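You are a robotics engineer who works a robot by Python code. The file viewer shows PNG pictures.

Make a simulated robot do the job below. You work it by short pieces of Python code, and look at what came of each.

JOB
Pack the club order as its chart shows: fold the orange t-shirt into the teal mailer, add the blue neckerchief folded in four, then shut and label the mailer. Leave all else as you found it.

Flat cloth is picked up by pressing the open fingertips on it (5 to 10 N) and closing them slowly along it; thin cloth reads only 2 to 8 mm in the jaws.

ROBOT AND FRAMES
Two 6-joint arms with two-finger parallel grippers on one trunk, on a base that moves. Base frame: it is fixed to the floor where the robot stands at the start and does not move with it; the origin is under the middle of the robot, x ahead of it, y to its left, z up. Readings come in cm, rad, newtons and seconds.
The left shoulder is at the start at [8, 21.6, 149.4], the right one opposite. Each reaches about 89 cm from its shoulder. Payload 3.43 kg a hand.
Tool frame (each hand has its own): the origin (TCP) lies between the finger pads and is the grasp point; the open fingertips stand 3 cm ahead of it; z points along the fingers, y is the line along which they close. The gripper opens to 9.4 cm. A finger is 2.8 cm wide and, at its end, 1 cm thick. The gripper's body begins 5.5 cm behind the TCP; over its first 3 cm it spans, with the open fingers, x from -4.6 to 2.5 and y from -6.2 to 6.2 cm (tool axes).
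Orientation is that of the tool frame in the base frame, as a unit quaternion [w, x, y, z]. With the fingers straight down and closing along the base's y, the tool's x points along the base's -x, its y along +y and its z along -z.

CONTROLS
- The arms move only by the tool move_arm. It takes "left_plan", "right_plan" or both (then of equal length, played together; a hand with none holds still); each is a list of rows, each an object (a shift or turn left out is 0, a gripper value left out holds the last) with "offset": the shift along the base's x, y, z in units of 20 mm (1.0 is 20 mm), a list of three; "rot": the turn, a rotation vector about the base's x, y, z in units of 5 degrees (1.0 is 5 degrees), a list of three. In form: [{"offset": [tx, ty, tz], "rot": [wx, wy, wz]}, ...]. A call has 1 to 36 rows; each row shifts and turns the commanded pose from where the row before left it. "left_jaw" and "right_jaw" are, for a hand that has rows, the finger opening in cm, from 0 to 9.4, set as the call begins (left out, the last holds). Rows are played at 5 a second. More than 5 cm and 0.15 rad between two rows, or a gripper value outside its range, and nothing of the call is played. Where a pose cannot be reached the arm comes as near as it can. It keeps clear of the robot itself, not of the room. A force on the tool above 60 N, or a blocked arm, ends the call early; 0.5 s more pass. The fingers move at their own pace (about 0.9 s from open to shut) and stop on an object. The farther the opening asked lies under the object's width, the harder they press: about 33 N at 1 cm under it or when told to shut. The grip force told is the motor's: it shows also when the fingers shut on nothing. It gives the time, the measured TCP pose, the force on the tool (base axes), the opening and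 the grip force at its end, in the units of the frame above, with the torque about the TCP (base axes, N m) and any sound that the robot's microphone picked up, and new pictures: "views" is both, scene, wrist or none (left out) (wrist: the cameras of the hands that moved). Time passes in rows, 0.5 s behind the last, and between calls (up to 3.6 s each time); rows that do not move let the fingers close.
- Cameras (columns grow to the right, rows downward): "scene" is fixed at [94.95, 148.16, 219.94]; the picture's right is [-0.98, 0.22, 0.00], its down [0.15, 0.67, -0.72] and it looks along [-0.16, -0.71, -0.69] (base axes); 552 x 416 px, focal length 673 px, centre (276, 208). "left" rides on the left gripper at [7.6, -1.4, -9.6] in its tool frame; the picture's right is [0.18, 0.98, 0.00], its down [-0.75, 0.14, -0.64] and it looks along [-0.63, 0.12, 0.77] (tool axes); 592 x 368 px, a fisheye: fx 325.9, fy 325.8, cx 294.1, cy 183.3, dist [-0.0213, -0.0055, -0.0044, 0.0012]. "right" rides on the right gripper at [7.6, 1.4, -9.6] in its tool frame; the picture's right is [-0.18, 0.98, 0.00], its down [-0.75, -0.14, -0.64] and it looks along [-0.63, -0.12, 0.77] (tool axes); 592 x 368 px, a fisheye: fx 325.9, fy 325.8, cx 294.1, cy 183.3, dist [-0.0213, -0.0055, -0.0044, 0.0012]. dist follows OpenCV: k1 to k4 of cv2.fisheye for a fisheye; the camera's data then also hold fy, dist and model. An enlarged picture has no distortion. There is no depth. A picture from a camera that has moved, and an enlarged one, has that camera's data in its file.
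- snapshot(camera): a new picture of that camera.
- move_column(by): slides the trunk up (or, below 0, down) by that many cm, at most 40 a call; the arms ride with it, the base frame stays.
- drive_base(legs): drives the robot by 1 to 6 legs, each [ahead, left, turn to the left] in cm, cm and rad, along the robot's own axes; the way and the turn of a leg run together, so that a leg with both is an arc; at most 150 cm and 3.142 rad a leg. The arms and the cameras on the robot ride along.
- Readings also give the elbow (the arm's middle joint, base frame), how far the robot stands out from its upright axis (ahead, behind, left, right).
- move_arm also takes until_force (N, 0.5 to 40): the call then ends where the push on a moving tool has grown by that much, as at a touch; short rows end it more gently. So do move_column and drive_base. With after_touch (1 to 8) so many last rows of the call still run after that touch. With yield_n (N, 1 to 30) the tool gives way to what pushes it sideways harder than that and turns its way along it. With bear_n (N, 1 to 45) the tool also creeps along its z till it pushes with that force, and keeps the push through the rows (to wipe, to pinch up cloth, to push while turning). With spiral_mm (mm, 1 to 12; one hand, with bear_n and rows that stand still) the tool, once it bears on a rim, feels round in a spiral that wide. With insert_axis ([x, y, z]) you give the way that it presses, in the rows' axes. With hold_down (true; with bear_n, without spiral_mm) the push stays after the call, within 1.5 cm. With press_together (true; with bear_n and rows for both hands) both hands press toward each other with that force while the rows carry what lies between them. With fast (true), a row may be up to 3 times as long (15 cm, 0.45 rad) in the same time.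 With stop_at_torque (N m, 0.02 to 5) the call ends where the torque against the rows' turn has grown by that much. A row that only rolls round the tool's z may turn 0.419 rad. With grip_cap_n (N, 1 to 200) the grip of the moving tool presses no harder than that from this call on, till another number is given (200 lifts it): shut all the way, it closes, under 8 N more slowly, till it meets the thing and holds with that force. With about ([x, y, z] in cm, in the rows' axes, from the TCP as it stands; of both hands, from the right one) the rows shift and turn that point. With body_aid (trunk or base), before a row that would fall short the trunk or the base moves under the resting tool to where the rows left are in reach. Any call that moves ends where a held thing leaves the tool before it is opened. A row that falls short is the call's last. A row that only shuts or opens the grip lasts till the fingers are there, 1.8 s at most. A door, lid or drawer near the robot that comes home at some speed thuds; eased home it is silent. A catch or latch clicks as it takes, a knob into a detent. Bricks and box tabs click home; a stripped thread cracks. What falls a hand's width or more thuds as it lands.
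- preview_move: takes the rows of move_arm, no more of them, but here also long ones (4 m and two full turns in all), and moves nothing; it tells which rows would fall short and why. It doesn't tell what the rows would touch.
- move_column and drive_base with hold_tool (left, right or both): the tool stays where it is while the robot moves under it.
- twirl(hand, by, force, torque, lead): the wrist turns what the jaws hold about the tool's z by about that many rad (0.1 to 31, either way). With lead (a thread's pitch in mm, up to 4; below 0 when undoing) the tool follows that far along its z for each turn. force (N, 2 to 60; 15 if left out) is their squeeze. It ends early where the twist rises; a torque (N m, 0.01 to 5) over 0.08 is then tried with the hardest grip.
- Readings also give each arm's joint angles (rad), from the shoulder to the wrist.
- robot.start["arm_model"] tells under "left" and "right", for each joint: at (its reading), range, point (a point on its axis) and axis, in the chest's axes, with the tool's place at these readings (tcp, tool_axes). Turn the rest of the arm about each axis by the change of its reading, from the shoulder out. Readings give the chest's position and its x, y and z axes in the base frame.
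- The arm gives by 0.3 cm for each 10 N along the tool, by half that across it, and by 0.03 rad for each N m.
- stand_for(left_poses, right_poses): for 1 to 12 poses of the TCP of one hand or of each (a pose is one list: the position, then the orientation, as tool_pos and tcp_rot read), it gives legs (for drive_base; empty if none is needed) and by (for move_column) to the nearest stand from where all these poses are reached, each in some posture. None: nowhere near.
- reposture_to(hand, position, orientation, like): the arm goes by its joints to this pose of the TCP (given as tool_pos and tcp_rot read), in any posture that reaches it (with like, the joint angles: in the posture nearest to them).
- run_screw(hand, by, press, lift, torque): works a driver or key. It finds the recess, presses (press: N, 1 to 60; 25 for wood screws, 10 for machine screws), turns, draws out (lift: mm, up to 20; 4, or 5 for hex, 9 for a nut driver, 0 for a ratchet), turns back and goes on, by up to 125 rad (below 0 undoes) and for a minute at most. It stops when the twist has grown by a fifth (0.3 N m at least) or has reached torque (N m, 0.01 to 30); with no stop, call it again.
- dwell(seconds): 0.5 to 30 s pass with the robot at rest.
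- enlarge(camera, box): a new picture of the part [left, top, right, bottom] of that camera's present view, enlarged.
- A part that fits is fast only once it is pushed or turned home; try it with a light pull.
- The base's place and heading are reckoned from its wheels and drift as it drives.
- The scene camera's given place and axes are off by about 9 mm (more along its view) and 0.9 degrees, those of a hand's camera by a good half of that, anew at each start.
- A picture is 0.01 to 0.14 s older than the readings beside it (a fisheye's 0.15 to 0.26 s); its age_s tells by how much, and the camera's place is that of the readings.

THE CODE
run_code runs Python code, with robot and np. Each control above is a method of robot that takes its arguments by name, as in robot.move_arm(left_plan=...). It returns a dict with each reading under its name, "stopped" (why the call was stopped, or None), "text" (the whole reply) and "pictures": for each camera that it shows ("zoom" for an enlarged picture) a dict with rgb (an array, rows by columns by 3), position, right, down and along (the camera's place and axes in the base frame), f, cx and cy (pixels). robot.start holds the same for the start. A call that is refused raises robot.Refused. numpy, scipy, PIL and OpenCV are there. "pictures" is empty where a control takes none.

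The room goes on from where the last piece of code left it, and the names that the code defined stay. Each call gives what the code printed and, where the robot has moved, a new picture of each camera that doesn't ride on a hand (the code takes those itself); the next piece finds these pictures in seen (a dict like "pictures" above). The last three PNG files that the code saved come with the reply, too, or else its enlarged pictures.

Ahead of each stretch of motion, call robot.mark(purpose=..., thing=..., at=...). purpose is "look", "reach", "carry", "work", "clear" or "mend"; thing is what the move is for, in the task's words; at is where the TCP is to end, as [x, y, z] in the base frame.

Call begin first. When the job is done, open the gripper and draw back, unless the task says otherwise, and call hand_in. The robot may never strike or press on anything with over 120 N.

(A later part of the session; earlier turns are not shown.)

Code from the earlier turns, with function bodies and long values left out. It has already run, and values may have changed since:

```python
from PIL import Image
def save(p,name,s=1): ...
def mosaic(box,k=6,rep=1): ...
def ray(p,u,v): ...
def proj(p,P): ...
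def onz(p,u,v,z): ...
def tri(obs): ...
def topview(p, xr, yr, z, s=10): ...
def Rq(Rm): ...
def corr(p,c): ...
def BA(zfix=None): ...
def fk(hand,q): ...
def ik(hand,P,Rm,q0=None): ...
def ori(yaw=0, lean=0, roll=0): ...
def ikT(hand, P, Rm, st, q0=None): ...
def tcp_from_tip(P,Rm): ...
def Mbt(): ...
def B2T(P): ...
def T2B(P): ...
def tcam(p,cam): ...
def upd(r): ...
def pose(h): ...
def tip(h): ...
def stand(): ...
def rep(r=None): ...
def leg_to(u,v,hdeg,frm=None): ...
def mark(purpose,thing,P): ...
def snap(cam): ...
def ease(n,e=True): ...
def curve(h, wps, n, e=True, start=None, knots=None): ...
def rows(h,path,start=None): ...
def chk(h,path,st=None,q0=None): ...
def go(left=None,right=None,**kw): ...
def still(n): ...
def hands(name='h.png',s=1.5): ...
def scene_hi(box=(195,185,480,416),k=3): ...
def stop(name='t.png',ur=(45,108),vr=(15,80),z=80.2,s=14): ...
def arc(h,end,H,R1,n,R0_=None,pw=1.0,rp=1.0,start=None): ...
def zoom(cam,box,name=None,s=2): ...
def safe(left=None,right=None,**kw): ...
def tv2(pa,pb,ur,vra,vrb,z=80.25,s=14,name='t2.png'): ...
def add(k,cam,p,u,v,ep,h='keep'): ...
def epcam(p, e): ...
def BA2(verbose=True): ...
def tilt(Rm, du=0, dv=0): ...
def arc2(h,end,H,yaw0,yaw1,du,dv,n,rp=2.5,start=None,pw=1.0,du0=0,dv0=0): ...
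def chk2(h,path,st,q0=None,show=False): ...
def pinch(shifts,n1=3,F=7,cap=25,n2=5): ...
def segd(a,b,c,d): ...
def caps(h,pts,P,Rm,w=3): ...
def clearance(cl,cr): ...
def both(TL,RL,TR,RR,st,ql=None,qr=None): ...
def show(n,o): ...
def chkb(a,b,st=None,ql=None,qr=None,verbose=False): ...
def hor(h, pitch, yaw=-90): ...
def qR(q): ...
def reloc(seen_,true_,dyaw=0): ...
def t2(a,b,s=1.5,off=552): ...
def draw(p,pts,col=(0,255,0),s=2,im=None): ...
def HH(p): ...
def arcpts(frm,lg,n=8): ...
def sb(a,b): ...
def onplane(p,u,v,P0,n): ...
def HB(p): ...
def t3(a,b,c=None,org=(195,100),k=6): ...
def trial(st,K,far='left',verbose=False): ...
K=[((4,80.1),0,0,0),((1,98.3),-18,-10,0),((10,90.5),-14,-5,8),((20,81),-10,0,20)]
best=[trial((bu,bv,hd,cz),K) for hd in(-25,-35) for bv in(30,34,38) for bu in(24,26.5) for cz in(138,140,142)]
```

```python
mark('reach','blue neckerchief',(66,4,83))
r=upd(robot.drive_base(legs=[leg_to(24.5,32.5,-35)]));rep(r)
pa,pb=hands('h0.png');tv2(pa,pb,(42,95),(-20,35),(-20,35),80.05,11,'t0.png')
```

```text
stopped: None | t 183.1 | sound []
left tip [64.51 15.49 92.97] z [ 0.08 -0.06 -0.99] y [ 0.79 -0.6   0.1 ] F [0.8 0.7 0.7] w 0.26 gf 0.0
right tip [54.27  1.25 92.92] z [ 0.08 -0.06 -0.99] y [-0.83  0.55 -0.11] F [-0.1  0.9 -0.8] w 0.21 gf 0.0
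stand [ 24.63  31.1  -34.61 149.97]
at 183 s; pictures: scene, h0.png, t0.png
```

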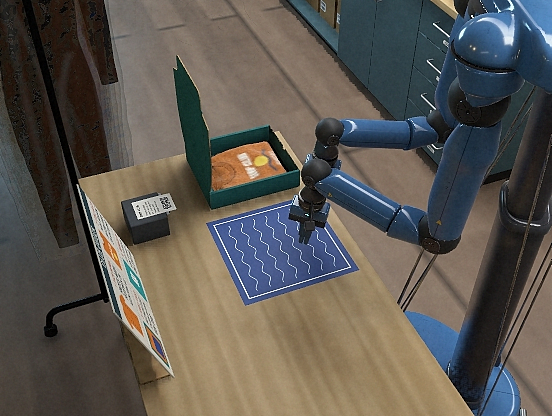

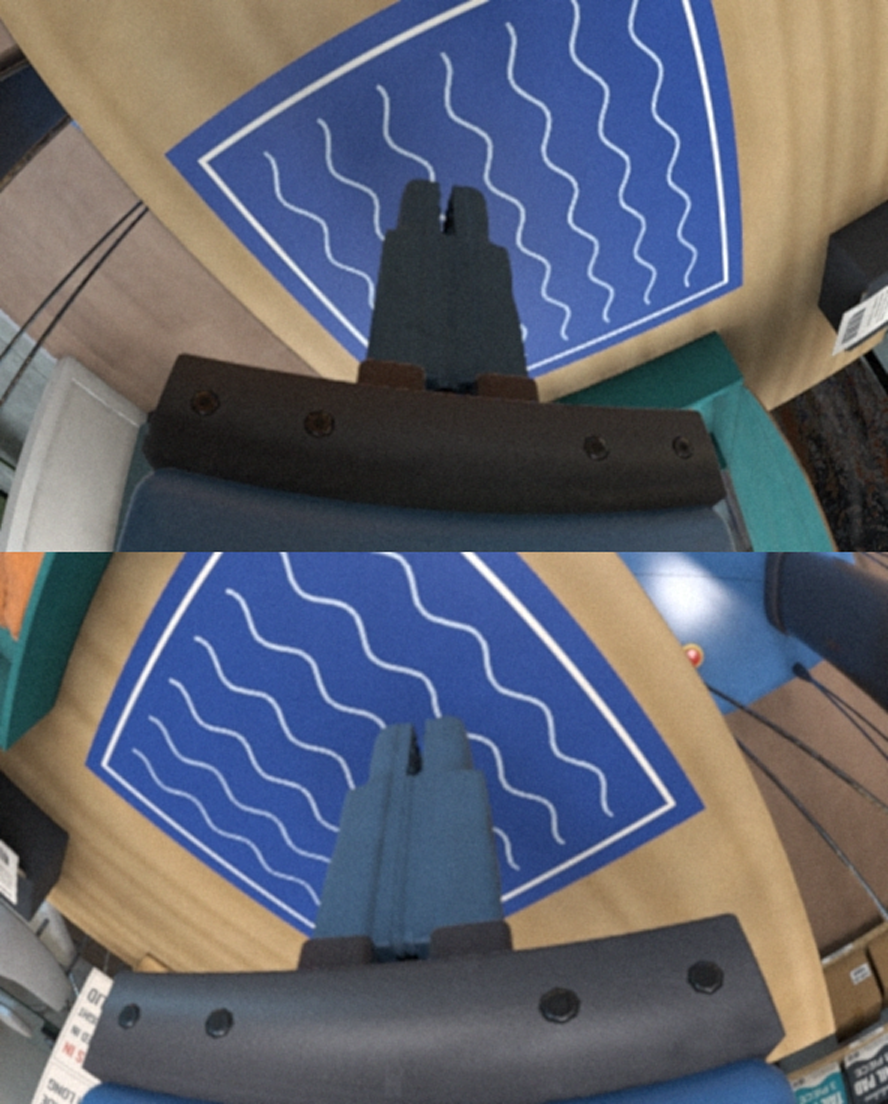

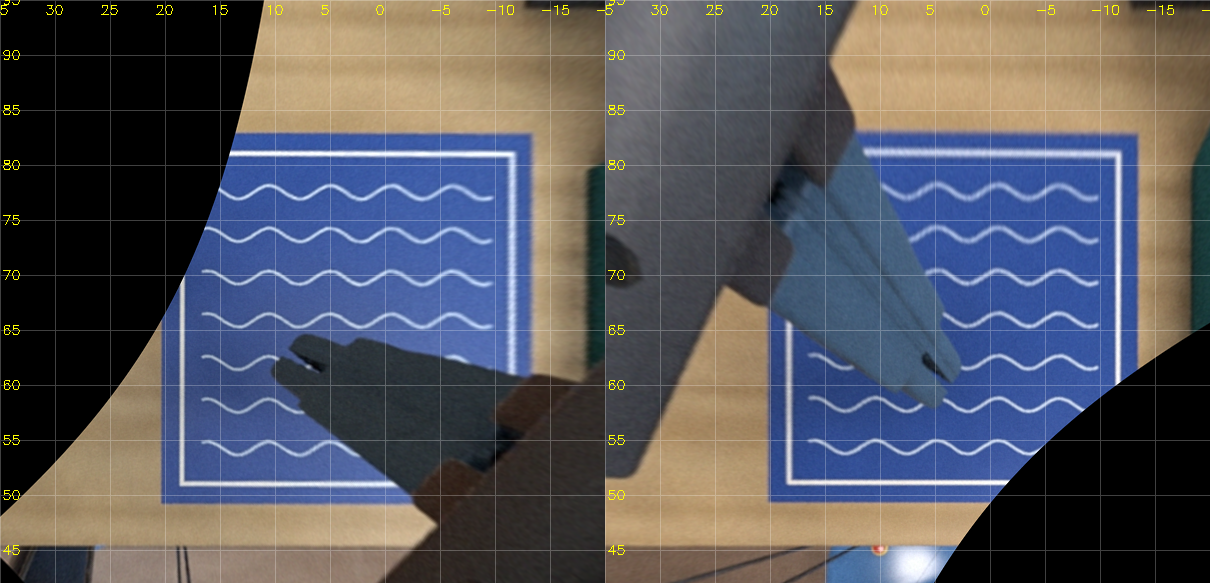

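```python
reloc((66.05,3.45),(65.9,4.5),0);rep()
YF=-180
st=stand()[:3]+(142,);ql=[0,0.5,0,1,0,-1.3,-2.4];qr=None
for (v,z),duN,duF,dv in K:
    o=both((80.6,v,z),tilt(ori(YF),duF,dv),(51.2,v,z),tilt(ori(0),duN,dv),st,ql,qr);ql,qr=o['ql'],o['qr'];show((v,z),o)
a=curve('left',[((80.7,4.0,90.6),ori(YF))],11);b=curve('right',[((51.1,4.0,90.6),ori(0))],11)
chkb(a,b)
r=safe(a,b,left_jaw=4.0,right_jaw=4.0)
r=upd(robot.move_column(by=-8));rep(r)
pa,pb=hands();tv2(pa,pb,(42,95),(-15,25),(-15,25),80.05,14)
```

```text
left tip [64.36 16.54 92.97] z [ 0.08 -0.06 -0.99] y [ 0.79 -0.6   0.1 ] F [0.8 0.7 0.7] w 0.26 gf 0.0
right tip [54.12  2.3  92.92] z [ 0.08 -0.06 -0.99] y [-0.83  0.55 -0.11] F [-0.1  0.9 -0.8] w 0.21 gf 0.0
stand [ 24.48  32.15 -34.61 149.97]
(4, 80.1) L e0.0 m0.47 [-0.23  0.73  0.51 -0.   -1.24 -2.3 ] R e0.0 m0.38 [-0.42 -0.07  1.7   0.   -1.62 -0.18] clear 12.6 elb fore
(1, 98.3) L e0.0 m0.22 [-0.32  0.62  1.27 -0.14 -1.79 -2.25] R e0.0 m0.13 [-0.26 -0.14  2.32  0.11 -1.88 -0.29] clear 12.9 elb body
(10, 90.5) L e0.0 m0.34 [-0.13  0.35  1.47  0.04 -1.67 -2.4 ] R e0.0 m0.32 [-0.73 -0.22  2.13 -0.17 -1.69  0.09] clear 11.5 elb body
(20, 81) L e0.0 m0.27 [ 0.17  0.16  1.41  0.32 -1.42 -2.73] R e0.0 m0.37 [-1.17 -0.05  1.65 -0.39 -1.63  0.55] clear 3.9 upper fore
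errL 0.00 errR 0.00 mL 0.33 mR 0.30 clear 7.2 motor motor elbz 114
stopped: None | t 185.7 | sound []
left tip [80.76  4.09 90.6 ] z [-0. -0. -1.] y [-0. -1.  0.] F [-0.3  0.8 -1. ] w 4.05 gf 0.1
right tip [51.11  4.08 90.58] z [ 0.  0. -1.] y [-0.  1.  0.] F [-0.8 -0.5  0.6] w 4.02 gf 0.1
stand [ 24.49  32.18 -34.61 149.97]
stopped: None | t 187.2 | sound []
left tip [80.72  4.09 82.62] z [-0. -0. -1.] y [ 0. -1.  0.] F [-0.1 -0.4  0.7] w 4.05 gf 0.1
right tip [51.14  4.09 82.66] z [ 0.  0. -1.] y [-0.  1.  0.] F [-0.7  1.9  1.9] w 4.02 gf 0.0
stand [ 24.49  32.18 -34.61 142.01]
at 187 s; pictures: scene, h.png, t2.png
```

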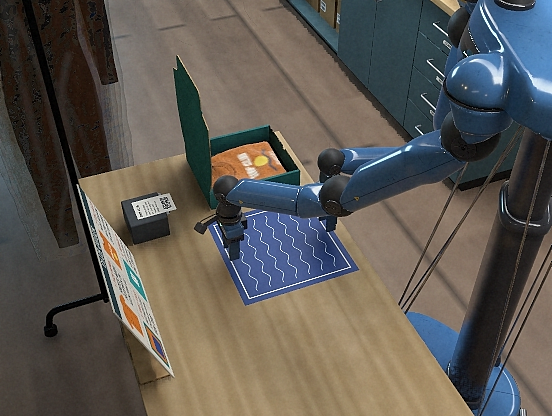

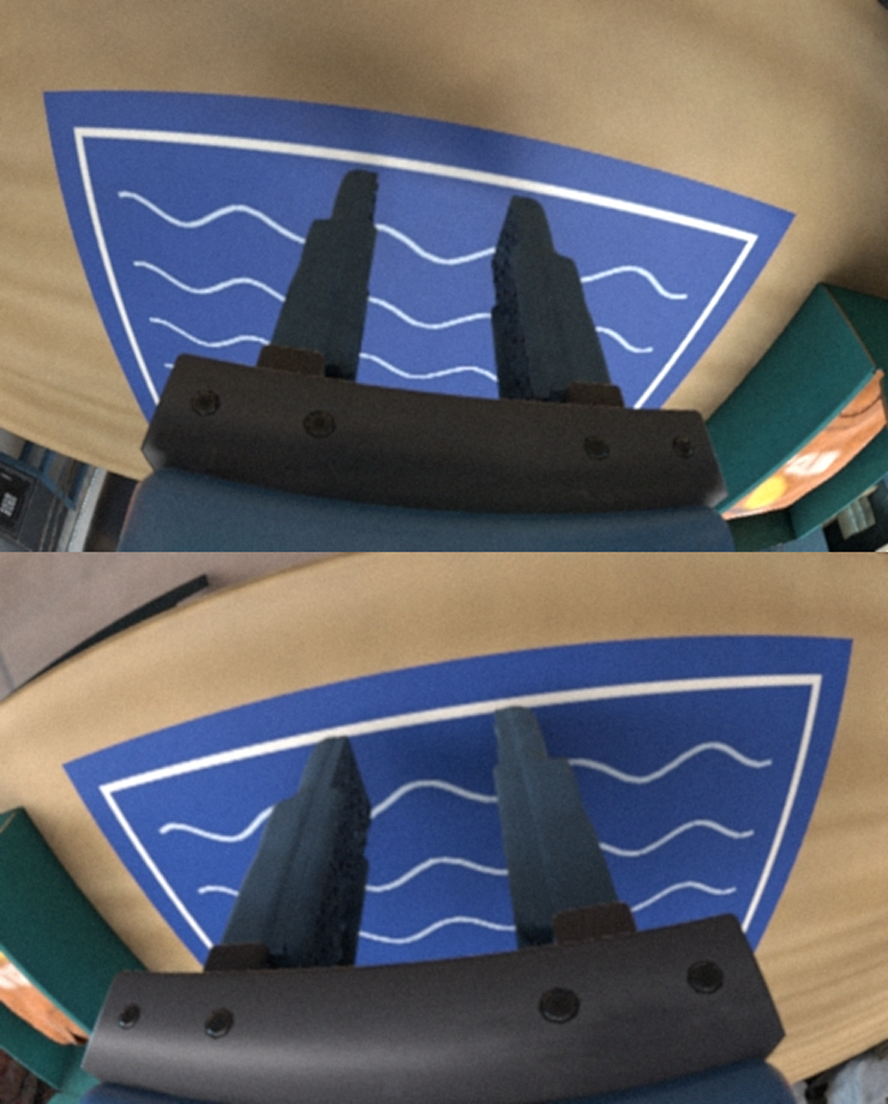

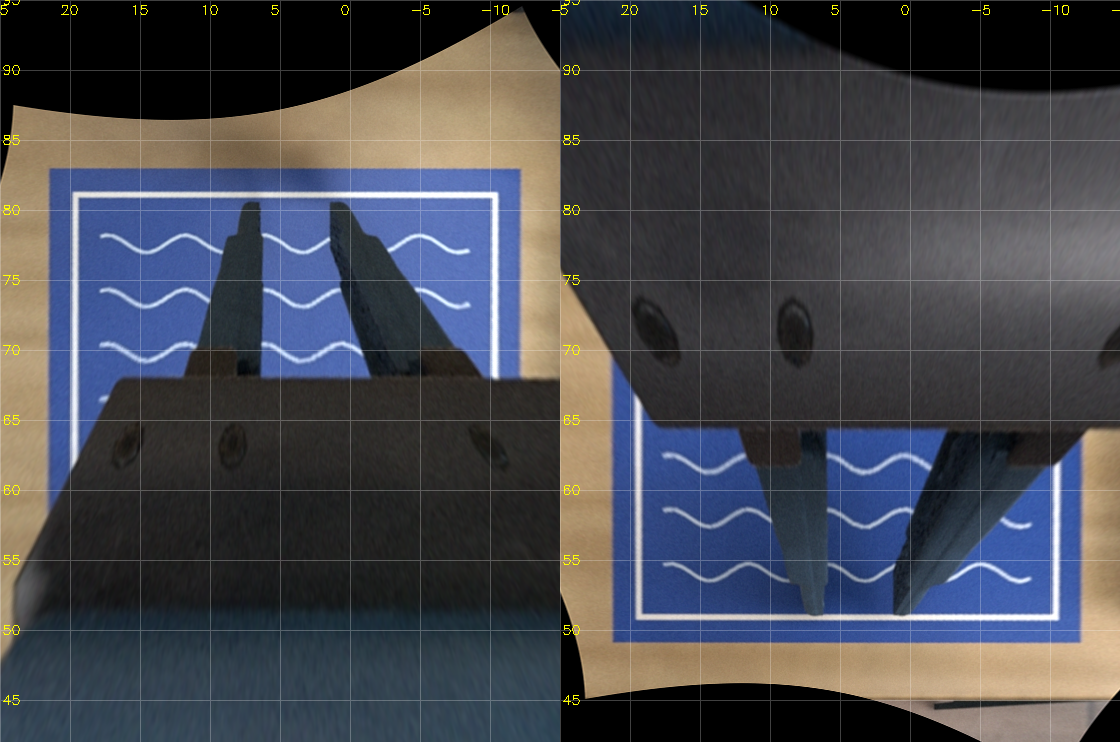

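```python
a=curve('left',[((80.8,4.25,81.0),ori(YF)),((80.8,4.25,79.93),ori(YF))],5);b=curve('right',[((51.2,4.1,81.0),ori(0)),((51.2,4.1,79.93),ori(0))],5)
r=safe(a,b)
pinch({'left':(0,0),'right':(0,0)},n1=3,F=7,cap=25,n2=7)
pa,pb=hands();Sh=scene_hi((190,170,380,330),5);Image.fromarray(topview(Sh,(45,88),(-16,26),80.05,18)).save('t.png')
```

```text
stopped: None | t 189.2 | sound []
left tip [80.8   4.16 80.11] z [ 0.01 -0.   -1.  ] y [ 0. -1.  0.] F [ 0.2 -0.2  5.4] w 4.0 gf 0.2
right tip [51.26  4.1  80.1 ] z [-0. -0. -1.] y [-0.  1. -0.] F [-0.3  1.6  7.1] w 4.0 gf 0.1
stand [ 24.49  32.18 -34.61 142.02]
stopped: None | t 190.0 | sound []
left tip [80.8   4.17 80.11] z [ 0.01 -0.   -1.  ] y [ 0. -1.  0.] F [-0.5 -0.6  7.3] w 3.98 gf 0.1
right tip [51.25  4.1  80.1 ] z [-0. -0. -1.] y [-0.  1. -0.] F [0.1 1.3 7.1] w 4.0 gf 0.1
stand [ 24.49  32.18 -34.61 142.02]
stopped: None | t 193.2 | sound []
left tip [80.8   4.19 80.11] z [ 0.  0. -1.] y [ 0. -1.  0.] F [-0.8  1.8  7.6] w 0.18 gf 23.9
right tip [51.23  4.13 80.09] z [ 0.01 -0.   -1.  ] y [-0.  1. -0.] F [-0.6  1.1  7.9] w 0.18 gf 26.7
stand [ 24.49  32.18 -34.61 142.02]
at 193 s; pictures: scene, h.png, t.png
```

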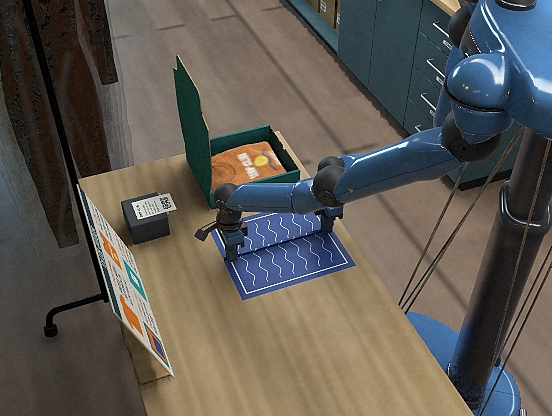

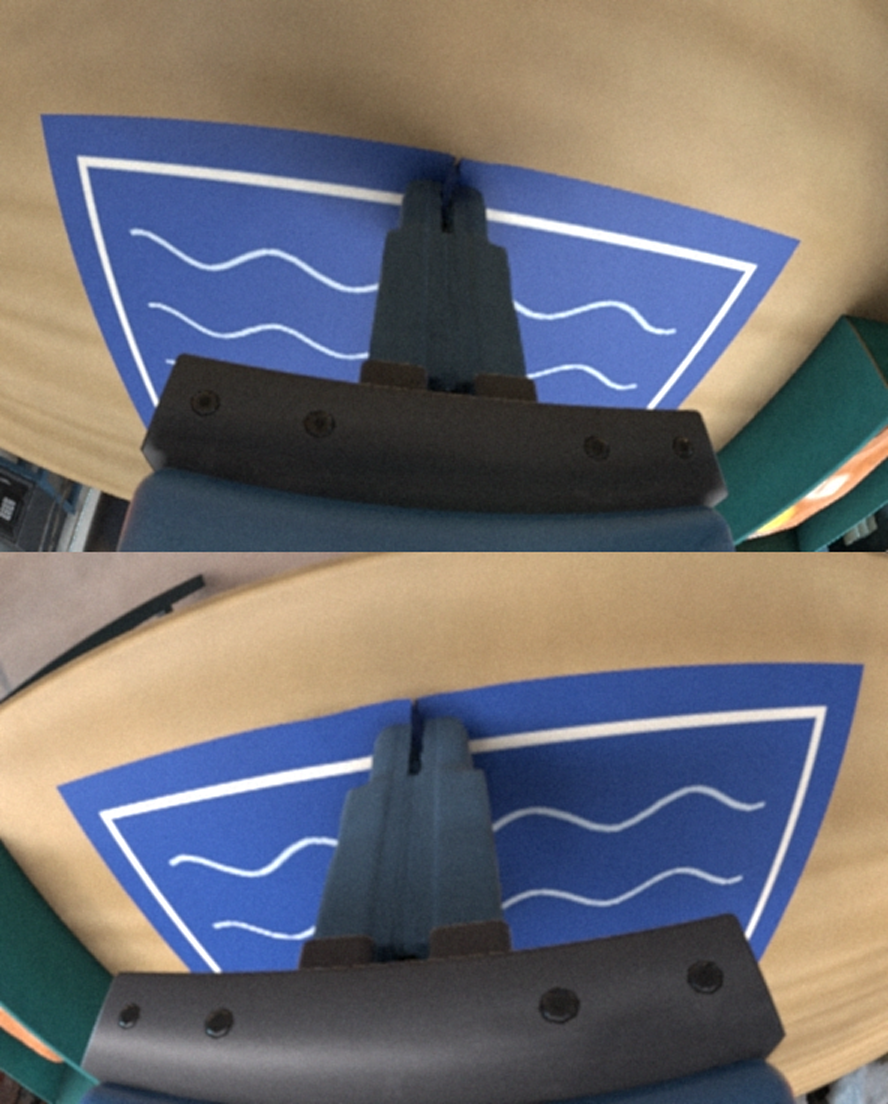

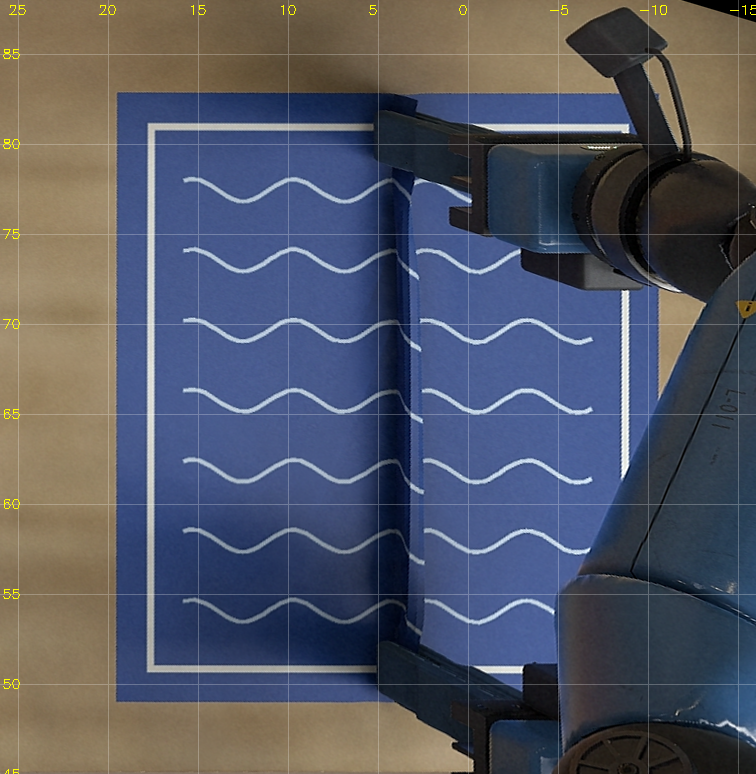

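```python
def KP(v,z,duN,duF,dv,uF=80.8,uN=51.2): return ((uF,v,z),tilt(ori(YF),duF,dv)),((uN,v,z),tilt(ori(0),duN,dv))
W=[KP(3.6,88,-2,0,0),KP(1.8,97.0,-12,-3,0)]
a=curve('left',[w[0] for w in W],11);b=curve('right',[w[1] for w in W],11)
chkb(a,b)
mark('work','blue neckerchief',(66,20.5,84))
r=safe(a,b)
pa,pb=hands();Image.fromarray(mosaic([190,150,380,310],5,1)).save('bx.png')
```

```text
errL 0.00 errR 0.00 mL 0.20 mR 0.06 clear 12.1 elb fore elbz 106
stopped: None | t 195.8 | sound []
left tip [80.76  1.86 96.7 ] z [ 0.05 -0.   -1.  ] y [ 0. -1.  0.] F [-1.  -0.2 -1. ] w 0.18 gf 23.0
right tip [51.19  1.75 96.73] z [ 0.2   0.   -0.98] y [0. 1. 0.] F [-0.5  1.1 -0.1] w 0.18 gf 26.6
stand [ 24.49  32.18 -34.61 142.01]
at 197 s; pictures: scene, h.png, bx.png
```

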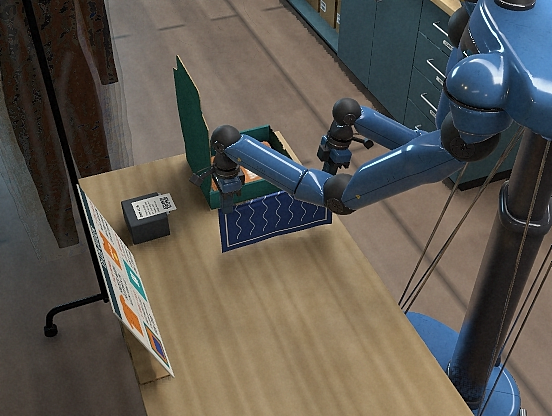

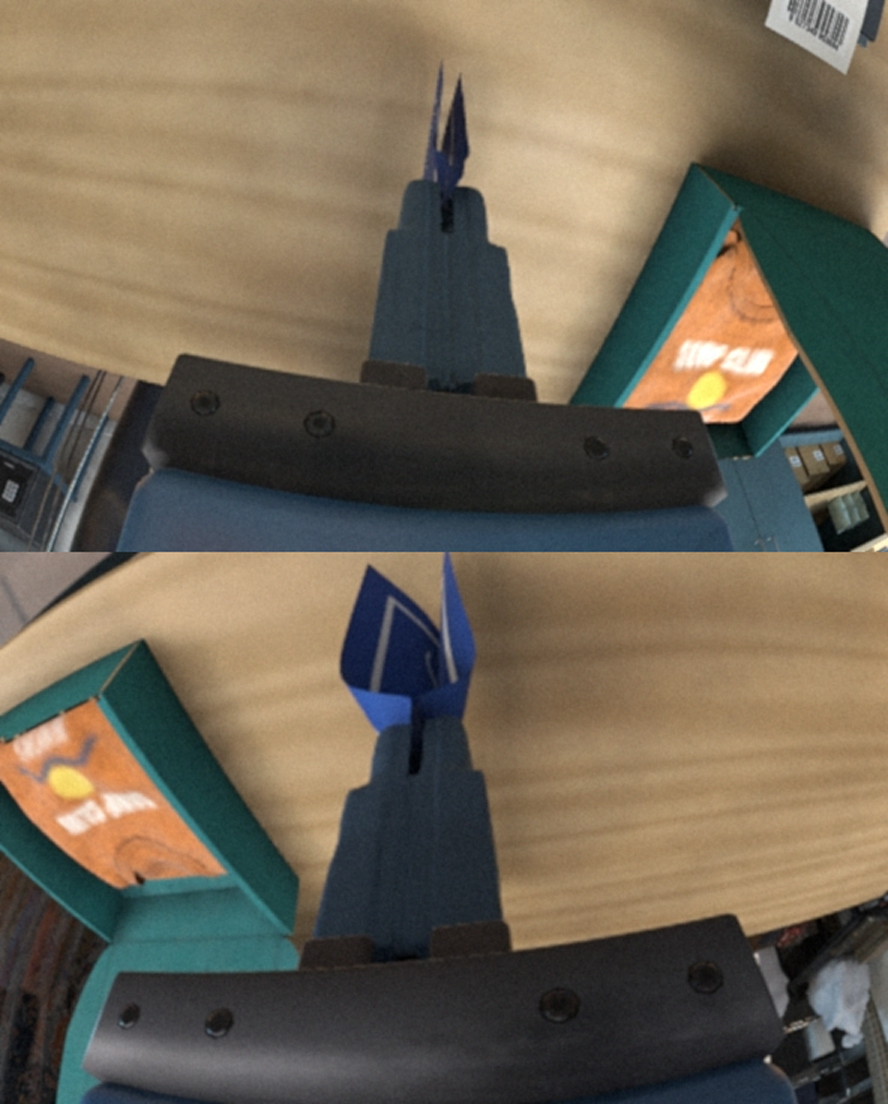

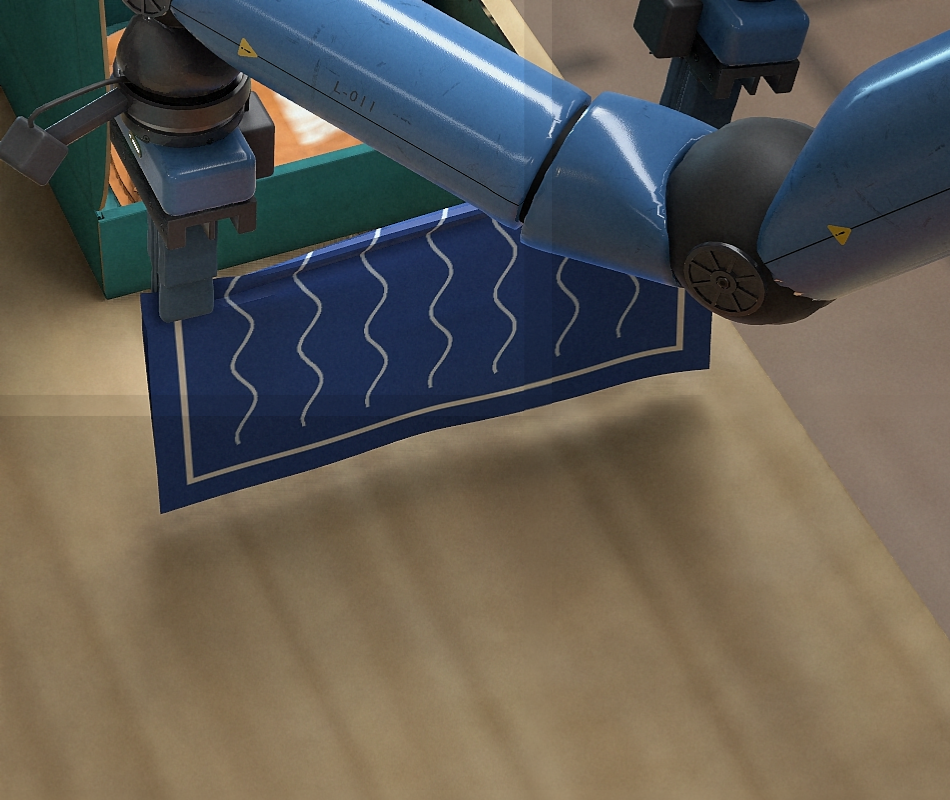

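```python
W=[KP(4.5,95.6,-10,-2,0),KP(8.5,93,-7,0,3),KP(14,87.5,-2,0,10),KP(18.5,82.8,0,0,17),KP(21,80.9,0,0,20)]
a=curve('left',[w[0] for w in W],15);b=curve('right',[w[1] for w in W],15)
chkb(a,b)
r=safe(a,b)
pa,pb=hands();Sh=scene_hi((190,170,380,330),5);Image.fromarray(topview(Sh,(45,88),(-5,30),80.1,18)).save('t.png');tv2(pa,pb,(44,88),(-2,28),(-2,28),80.1,16)
```

```text
errL 0.00 errR 0.00 mL 0.19 mR 0.06 clear 1.6 elb fore elbz 106
Traceback (most recent call last):
  File "code82", line 5, in <module>
    r=safe(a,b)
  File "code23", line 8, in safe
    raise RuntimeError(pv['text'])
RuntimeError: right hand would fall short: row 13, 14, 15 (row 13: the arm would meet the robot's body; short by 1.3 cm and 0.017 rad; no clear posture reaches the last pose from here; it does with the base 0.0 cm ahead and 10.0 to the left; it does with the tool turned by [0.262, 0.052, 0.0] rad about the base axes; with body_aid the robot looks for a place from which the rows are in reach)
at 197 s; pictures: scene
```

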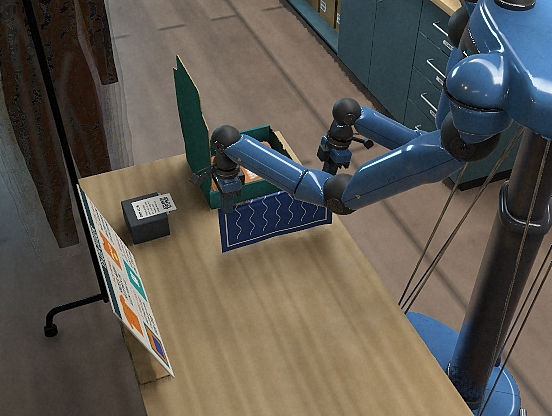

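```python
def pv(left=None,right=None):
    k={}
    if left is not None:k['left_plan']=rows('left',left)
    if right is not None:k['right_plan']=rows('right',right)
    return robot.preview_move(**k)['text']
def KQ(v,z,duN,duF,dvN,dvF,sh): return ((80.8+sh,v,z),tilt(ori(YF),duF,dvF)),((51.2+sh,v,z),tilt(ori(0),duN,dvN))
for sh,dn in((2.5,12),(2.5,6),(2.5,0)):
    W=[KQ(3.5,96.3,-11,-3,0,0,sh),KQ(8,93.3,-7,-1,0,3,sh),KQ(13.5,87.8,-2,0,dn*.4,10,sh),KQ(18,82.8,0,0,dn*.8,17,sh),KQ(20.3,80.9,0,0,dn,20,sh)]
    a=curve('left',[w[0] for w in W],16);b=curve('right',[w[1] for w in W],16)
    chkb(a,b);t=pv(a,b);print(sh,dn,t[:150])
    if 'every row' in t:break
```

```text
errL 0.00 errR 0.00 mL 0.22 mR 0.06 clear 4.2 elb fore elbz 106
2.5 12 right hand would fall short: row 16 (row 16: the arm would meet the robot's body; short by 0.7 cm and 0.017 rad; no clear posture reaches the last pos
errL 0.00 errR 0.00 mL 0.22 mR 0.06 clear 6.4 elb fore elbz 106
2.5 6 every row is in reach
at 197 s; pictures: scene
```

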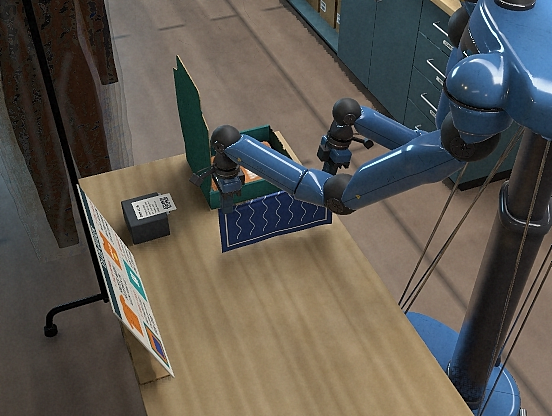

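```python
r=safe(a,b)
pa,pb=hands();Sh=scene_hi((190,170,380,330),5);Image.fromarray(topview(Sh,(45,90),(-5,30),80.1,18)).save('t.png');tv2(pa,pb,(46,90),(-2,28),(-2,28),80.1,16)
```

```text
stopped: None | t 200.5 | sound []
left tip [83.36 20.35 80.84] z [-0.   -0.34 -0.94] y [-0.01 -0.94  0.34] F [-1.7 -1.  -0.3] w 0.18 gf 23.0
right tip [53.65 20.36 80.94] z [-0.   -0.1  -0.99] y [-0.    0.99 -0.1 ] F [-0.6  1.4  1.9] w 0.18 gf 26.8
stand [ 24.49  32.18 -34.61 142.01]
at 201 s; pictures: scene, h.png, t.png, t2.png
```

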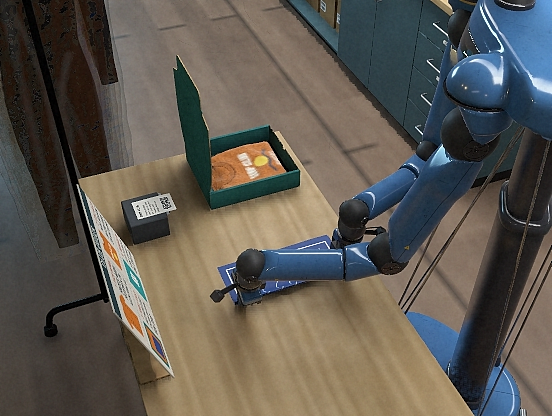

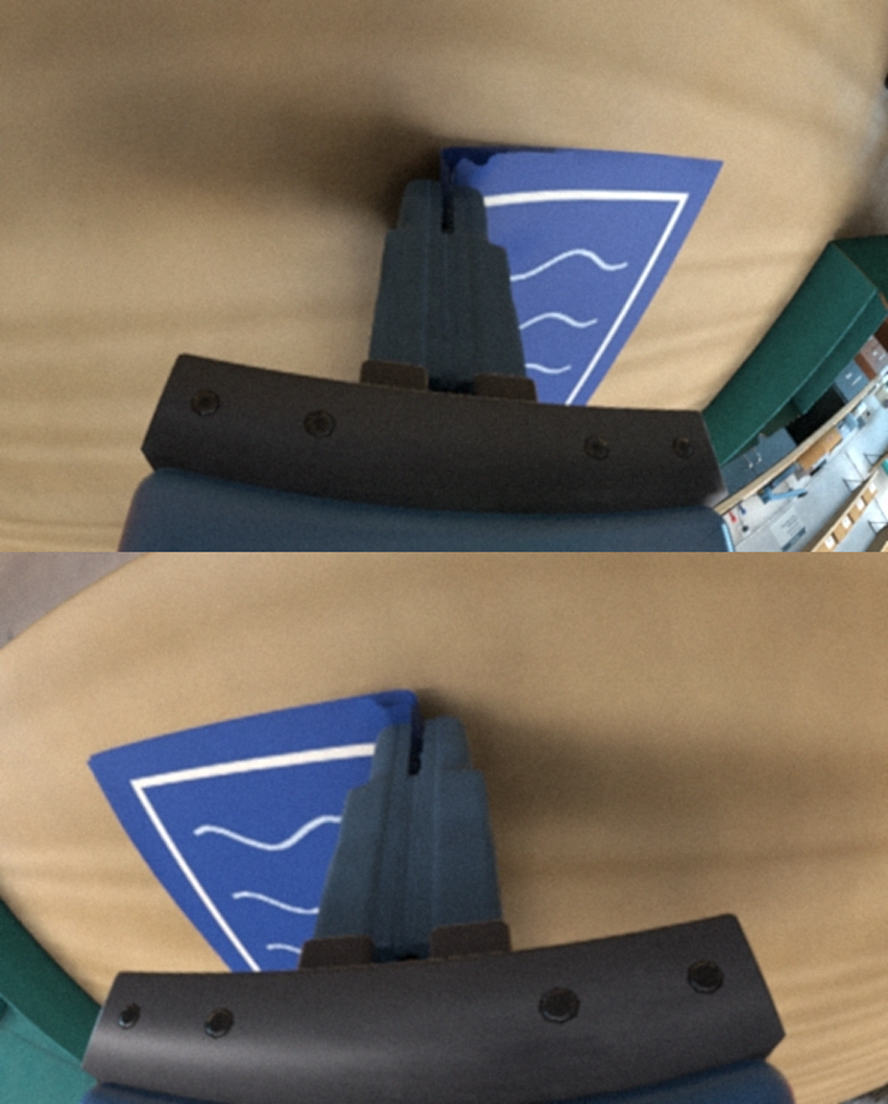

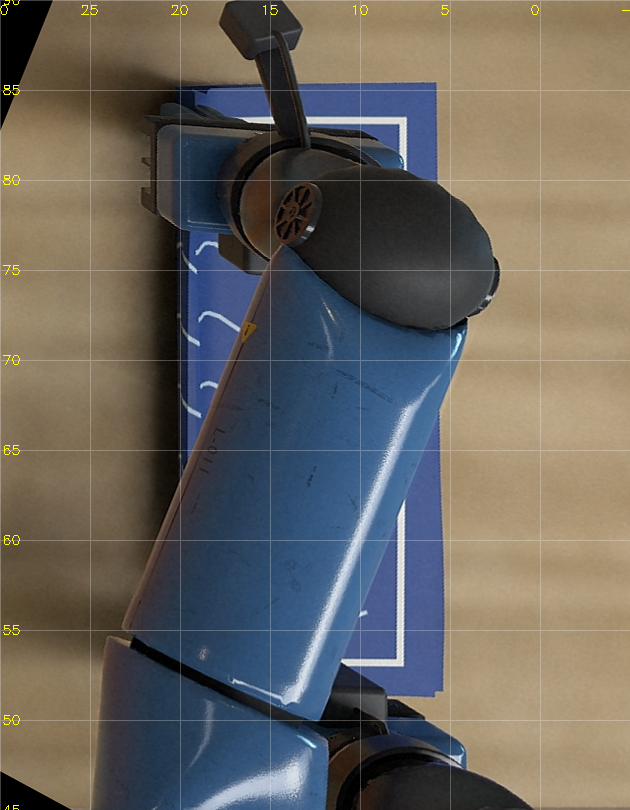

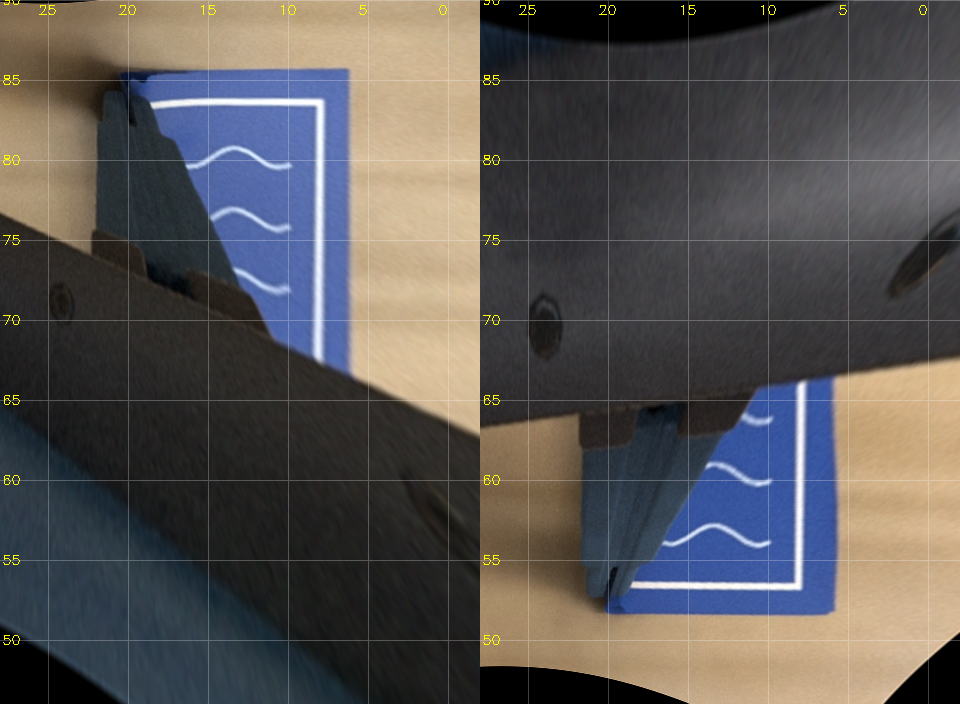

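```python
W=[KQ(20.6,80.95,0,0,4,16,2.5),KQ(22.6,81.2,0,0,-2,8,2.5),KQ(23.8,82,0,0,-6,3,2.5),KQ(23,86,0,0,-8,0,2.5)]
a=curve('left',[w[0] for w in W],10,knots=[0.2,0.5,0.72,1],e=False);b=curve('right',[w[1] for w in W],10,knots=[0.2,0.5,0.72,1],e=False)
chkb(a,b)
mark('clear','blue neckerchief',(68,23,89))
r=safe(a,b,left_jaw=4.0,right_jaw=4.0)
pa,pb=hands();tv2(pa,pb,(46,90),(-2,28),(-2,28),80.1,16)
```

```text
errL 0.00 errR 0.00 mL 0.25 mR 0.25 clear 6.2 elb fore elbz 106
stopped: None | t 203.0 | sound []
left tip [83.25 22.97 86.08] z [ 0. -0. -1.] y [ 0. -1.  0.] F [-0.2 -0.6 -1.2] w 3.98 gf 0.0
right tip [53.7  22.91 85.99] z [-0.    0.14 -0.99] y [0.   0.99 0.14] F [1.2 1.3 0.4] w 3.98 gf 0.1
stand [ 24.49  32.18 -34.61 142.01]
at 203 s; pictures: scene, h.png, t2.png
```

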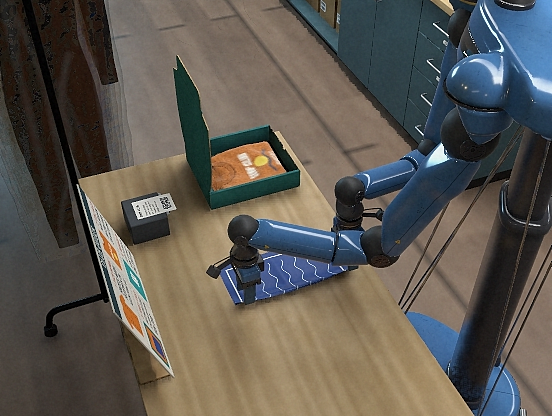

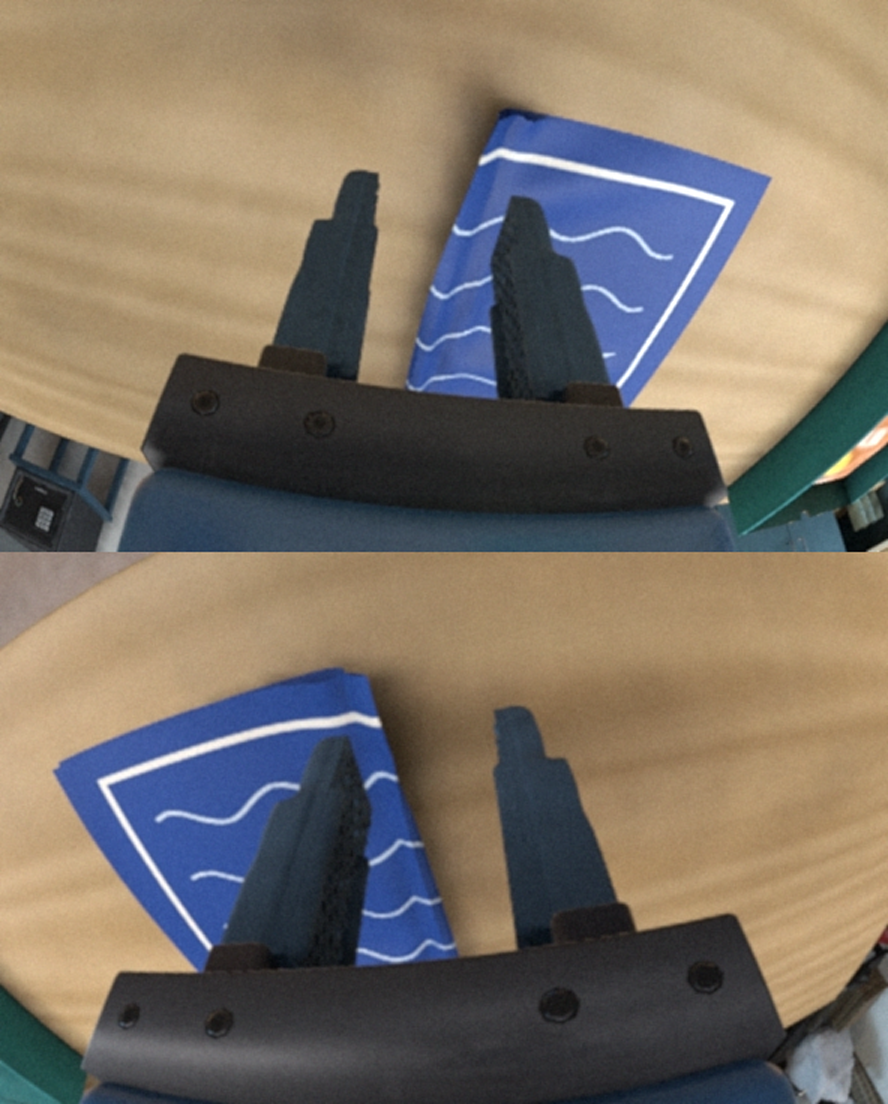

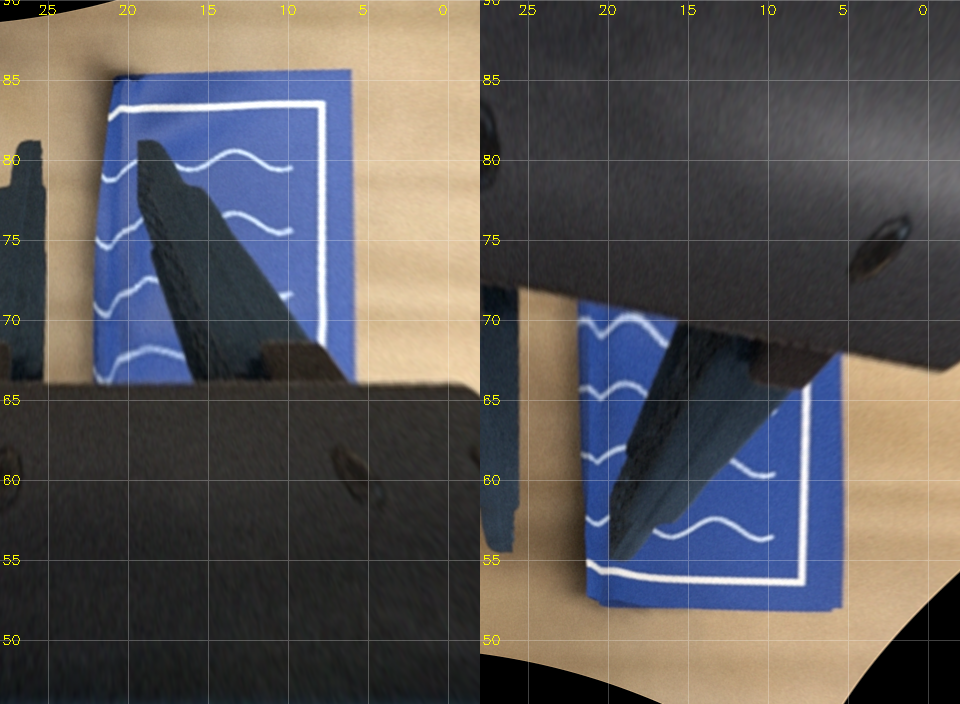

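```python
RL=ori(-90);RR=tilt(ori(90),0,-11)
a=curve('left',[((68.7,19.9,82.8),RL)],15);b=curve('right',[((62,10,85.5),tilt(ori(55),0,-10)),((68.7,6.4,82.6),RR)],15)
chkb(a,b);chk('left',a);chk('right',b)
mark('reach','blue neckerchief',(68.7,13,83.2))
r=safe(a,b)
pa,pb=hands();tv2(pa,pb,(50,88),(0,26),(0,26),80.1,20)
z=zoom('right',(200,40,380,150),'z1.png',1.5);Image.fromarray(topview(tcam(z,'right'),(62,76),(1,10),80.1,60)).save('z1.png')
```

```text
errL 0.00 errR 0.00 mL 0.28 mR 0.24 clear 5.1 motor motor elbz 106
left n 15 maxerr 0.00 minmargin 0.28 min elbow z 106 maxstep 1.3 cm 0.138 rad
right n 15 maxerr 0.00 minmargin 0.24 min elbow z 106 maxstep 2.0 cm 0.140 rad
stopped: None | t 206.3 | sound []
left tip [68.74 19.83 82.73] z [ 0.  0. -1.] y [1. 0. 0.] F [0.9 1.6 0.4] w 3.98 gf 0.0
right tip [68.68  6.47 82.52] z [ 0.    0.2  -0.98] y [-1. -0. -0.] F [-0.3  0.6  1.8] w 3.98 gf 0.2
stand [ 24.49  32.18 -34.61 142.01]
at 206 s; pictures: scene, h.png, t2.png, z1.png
```

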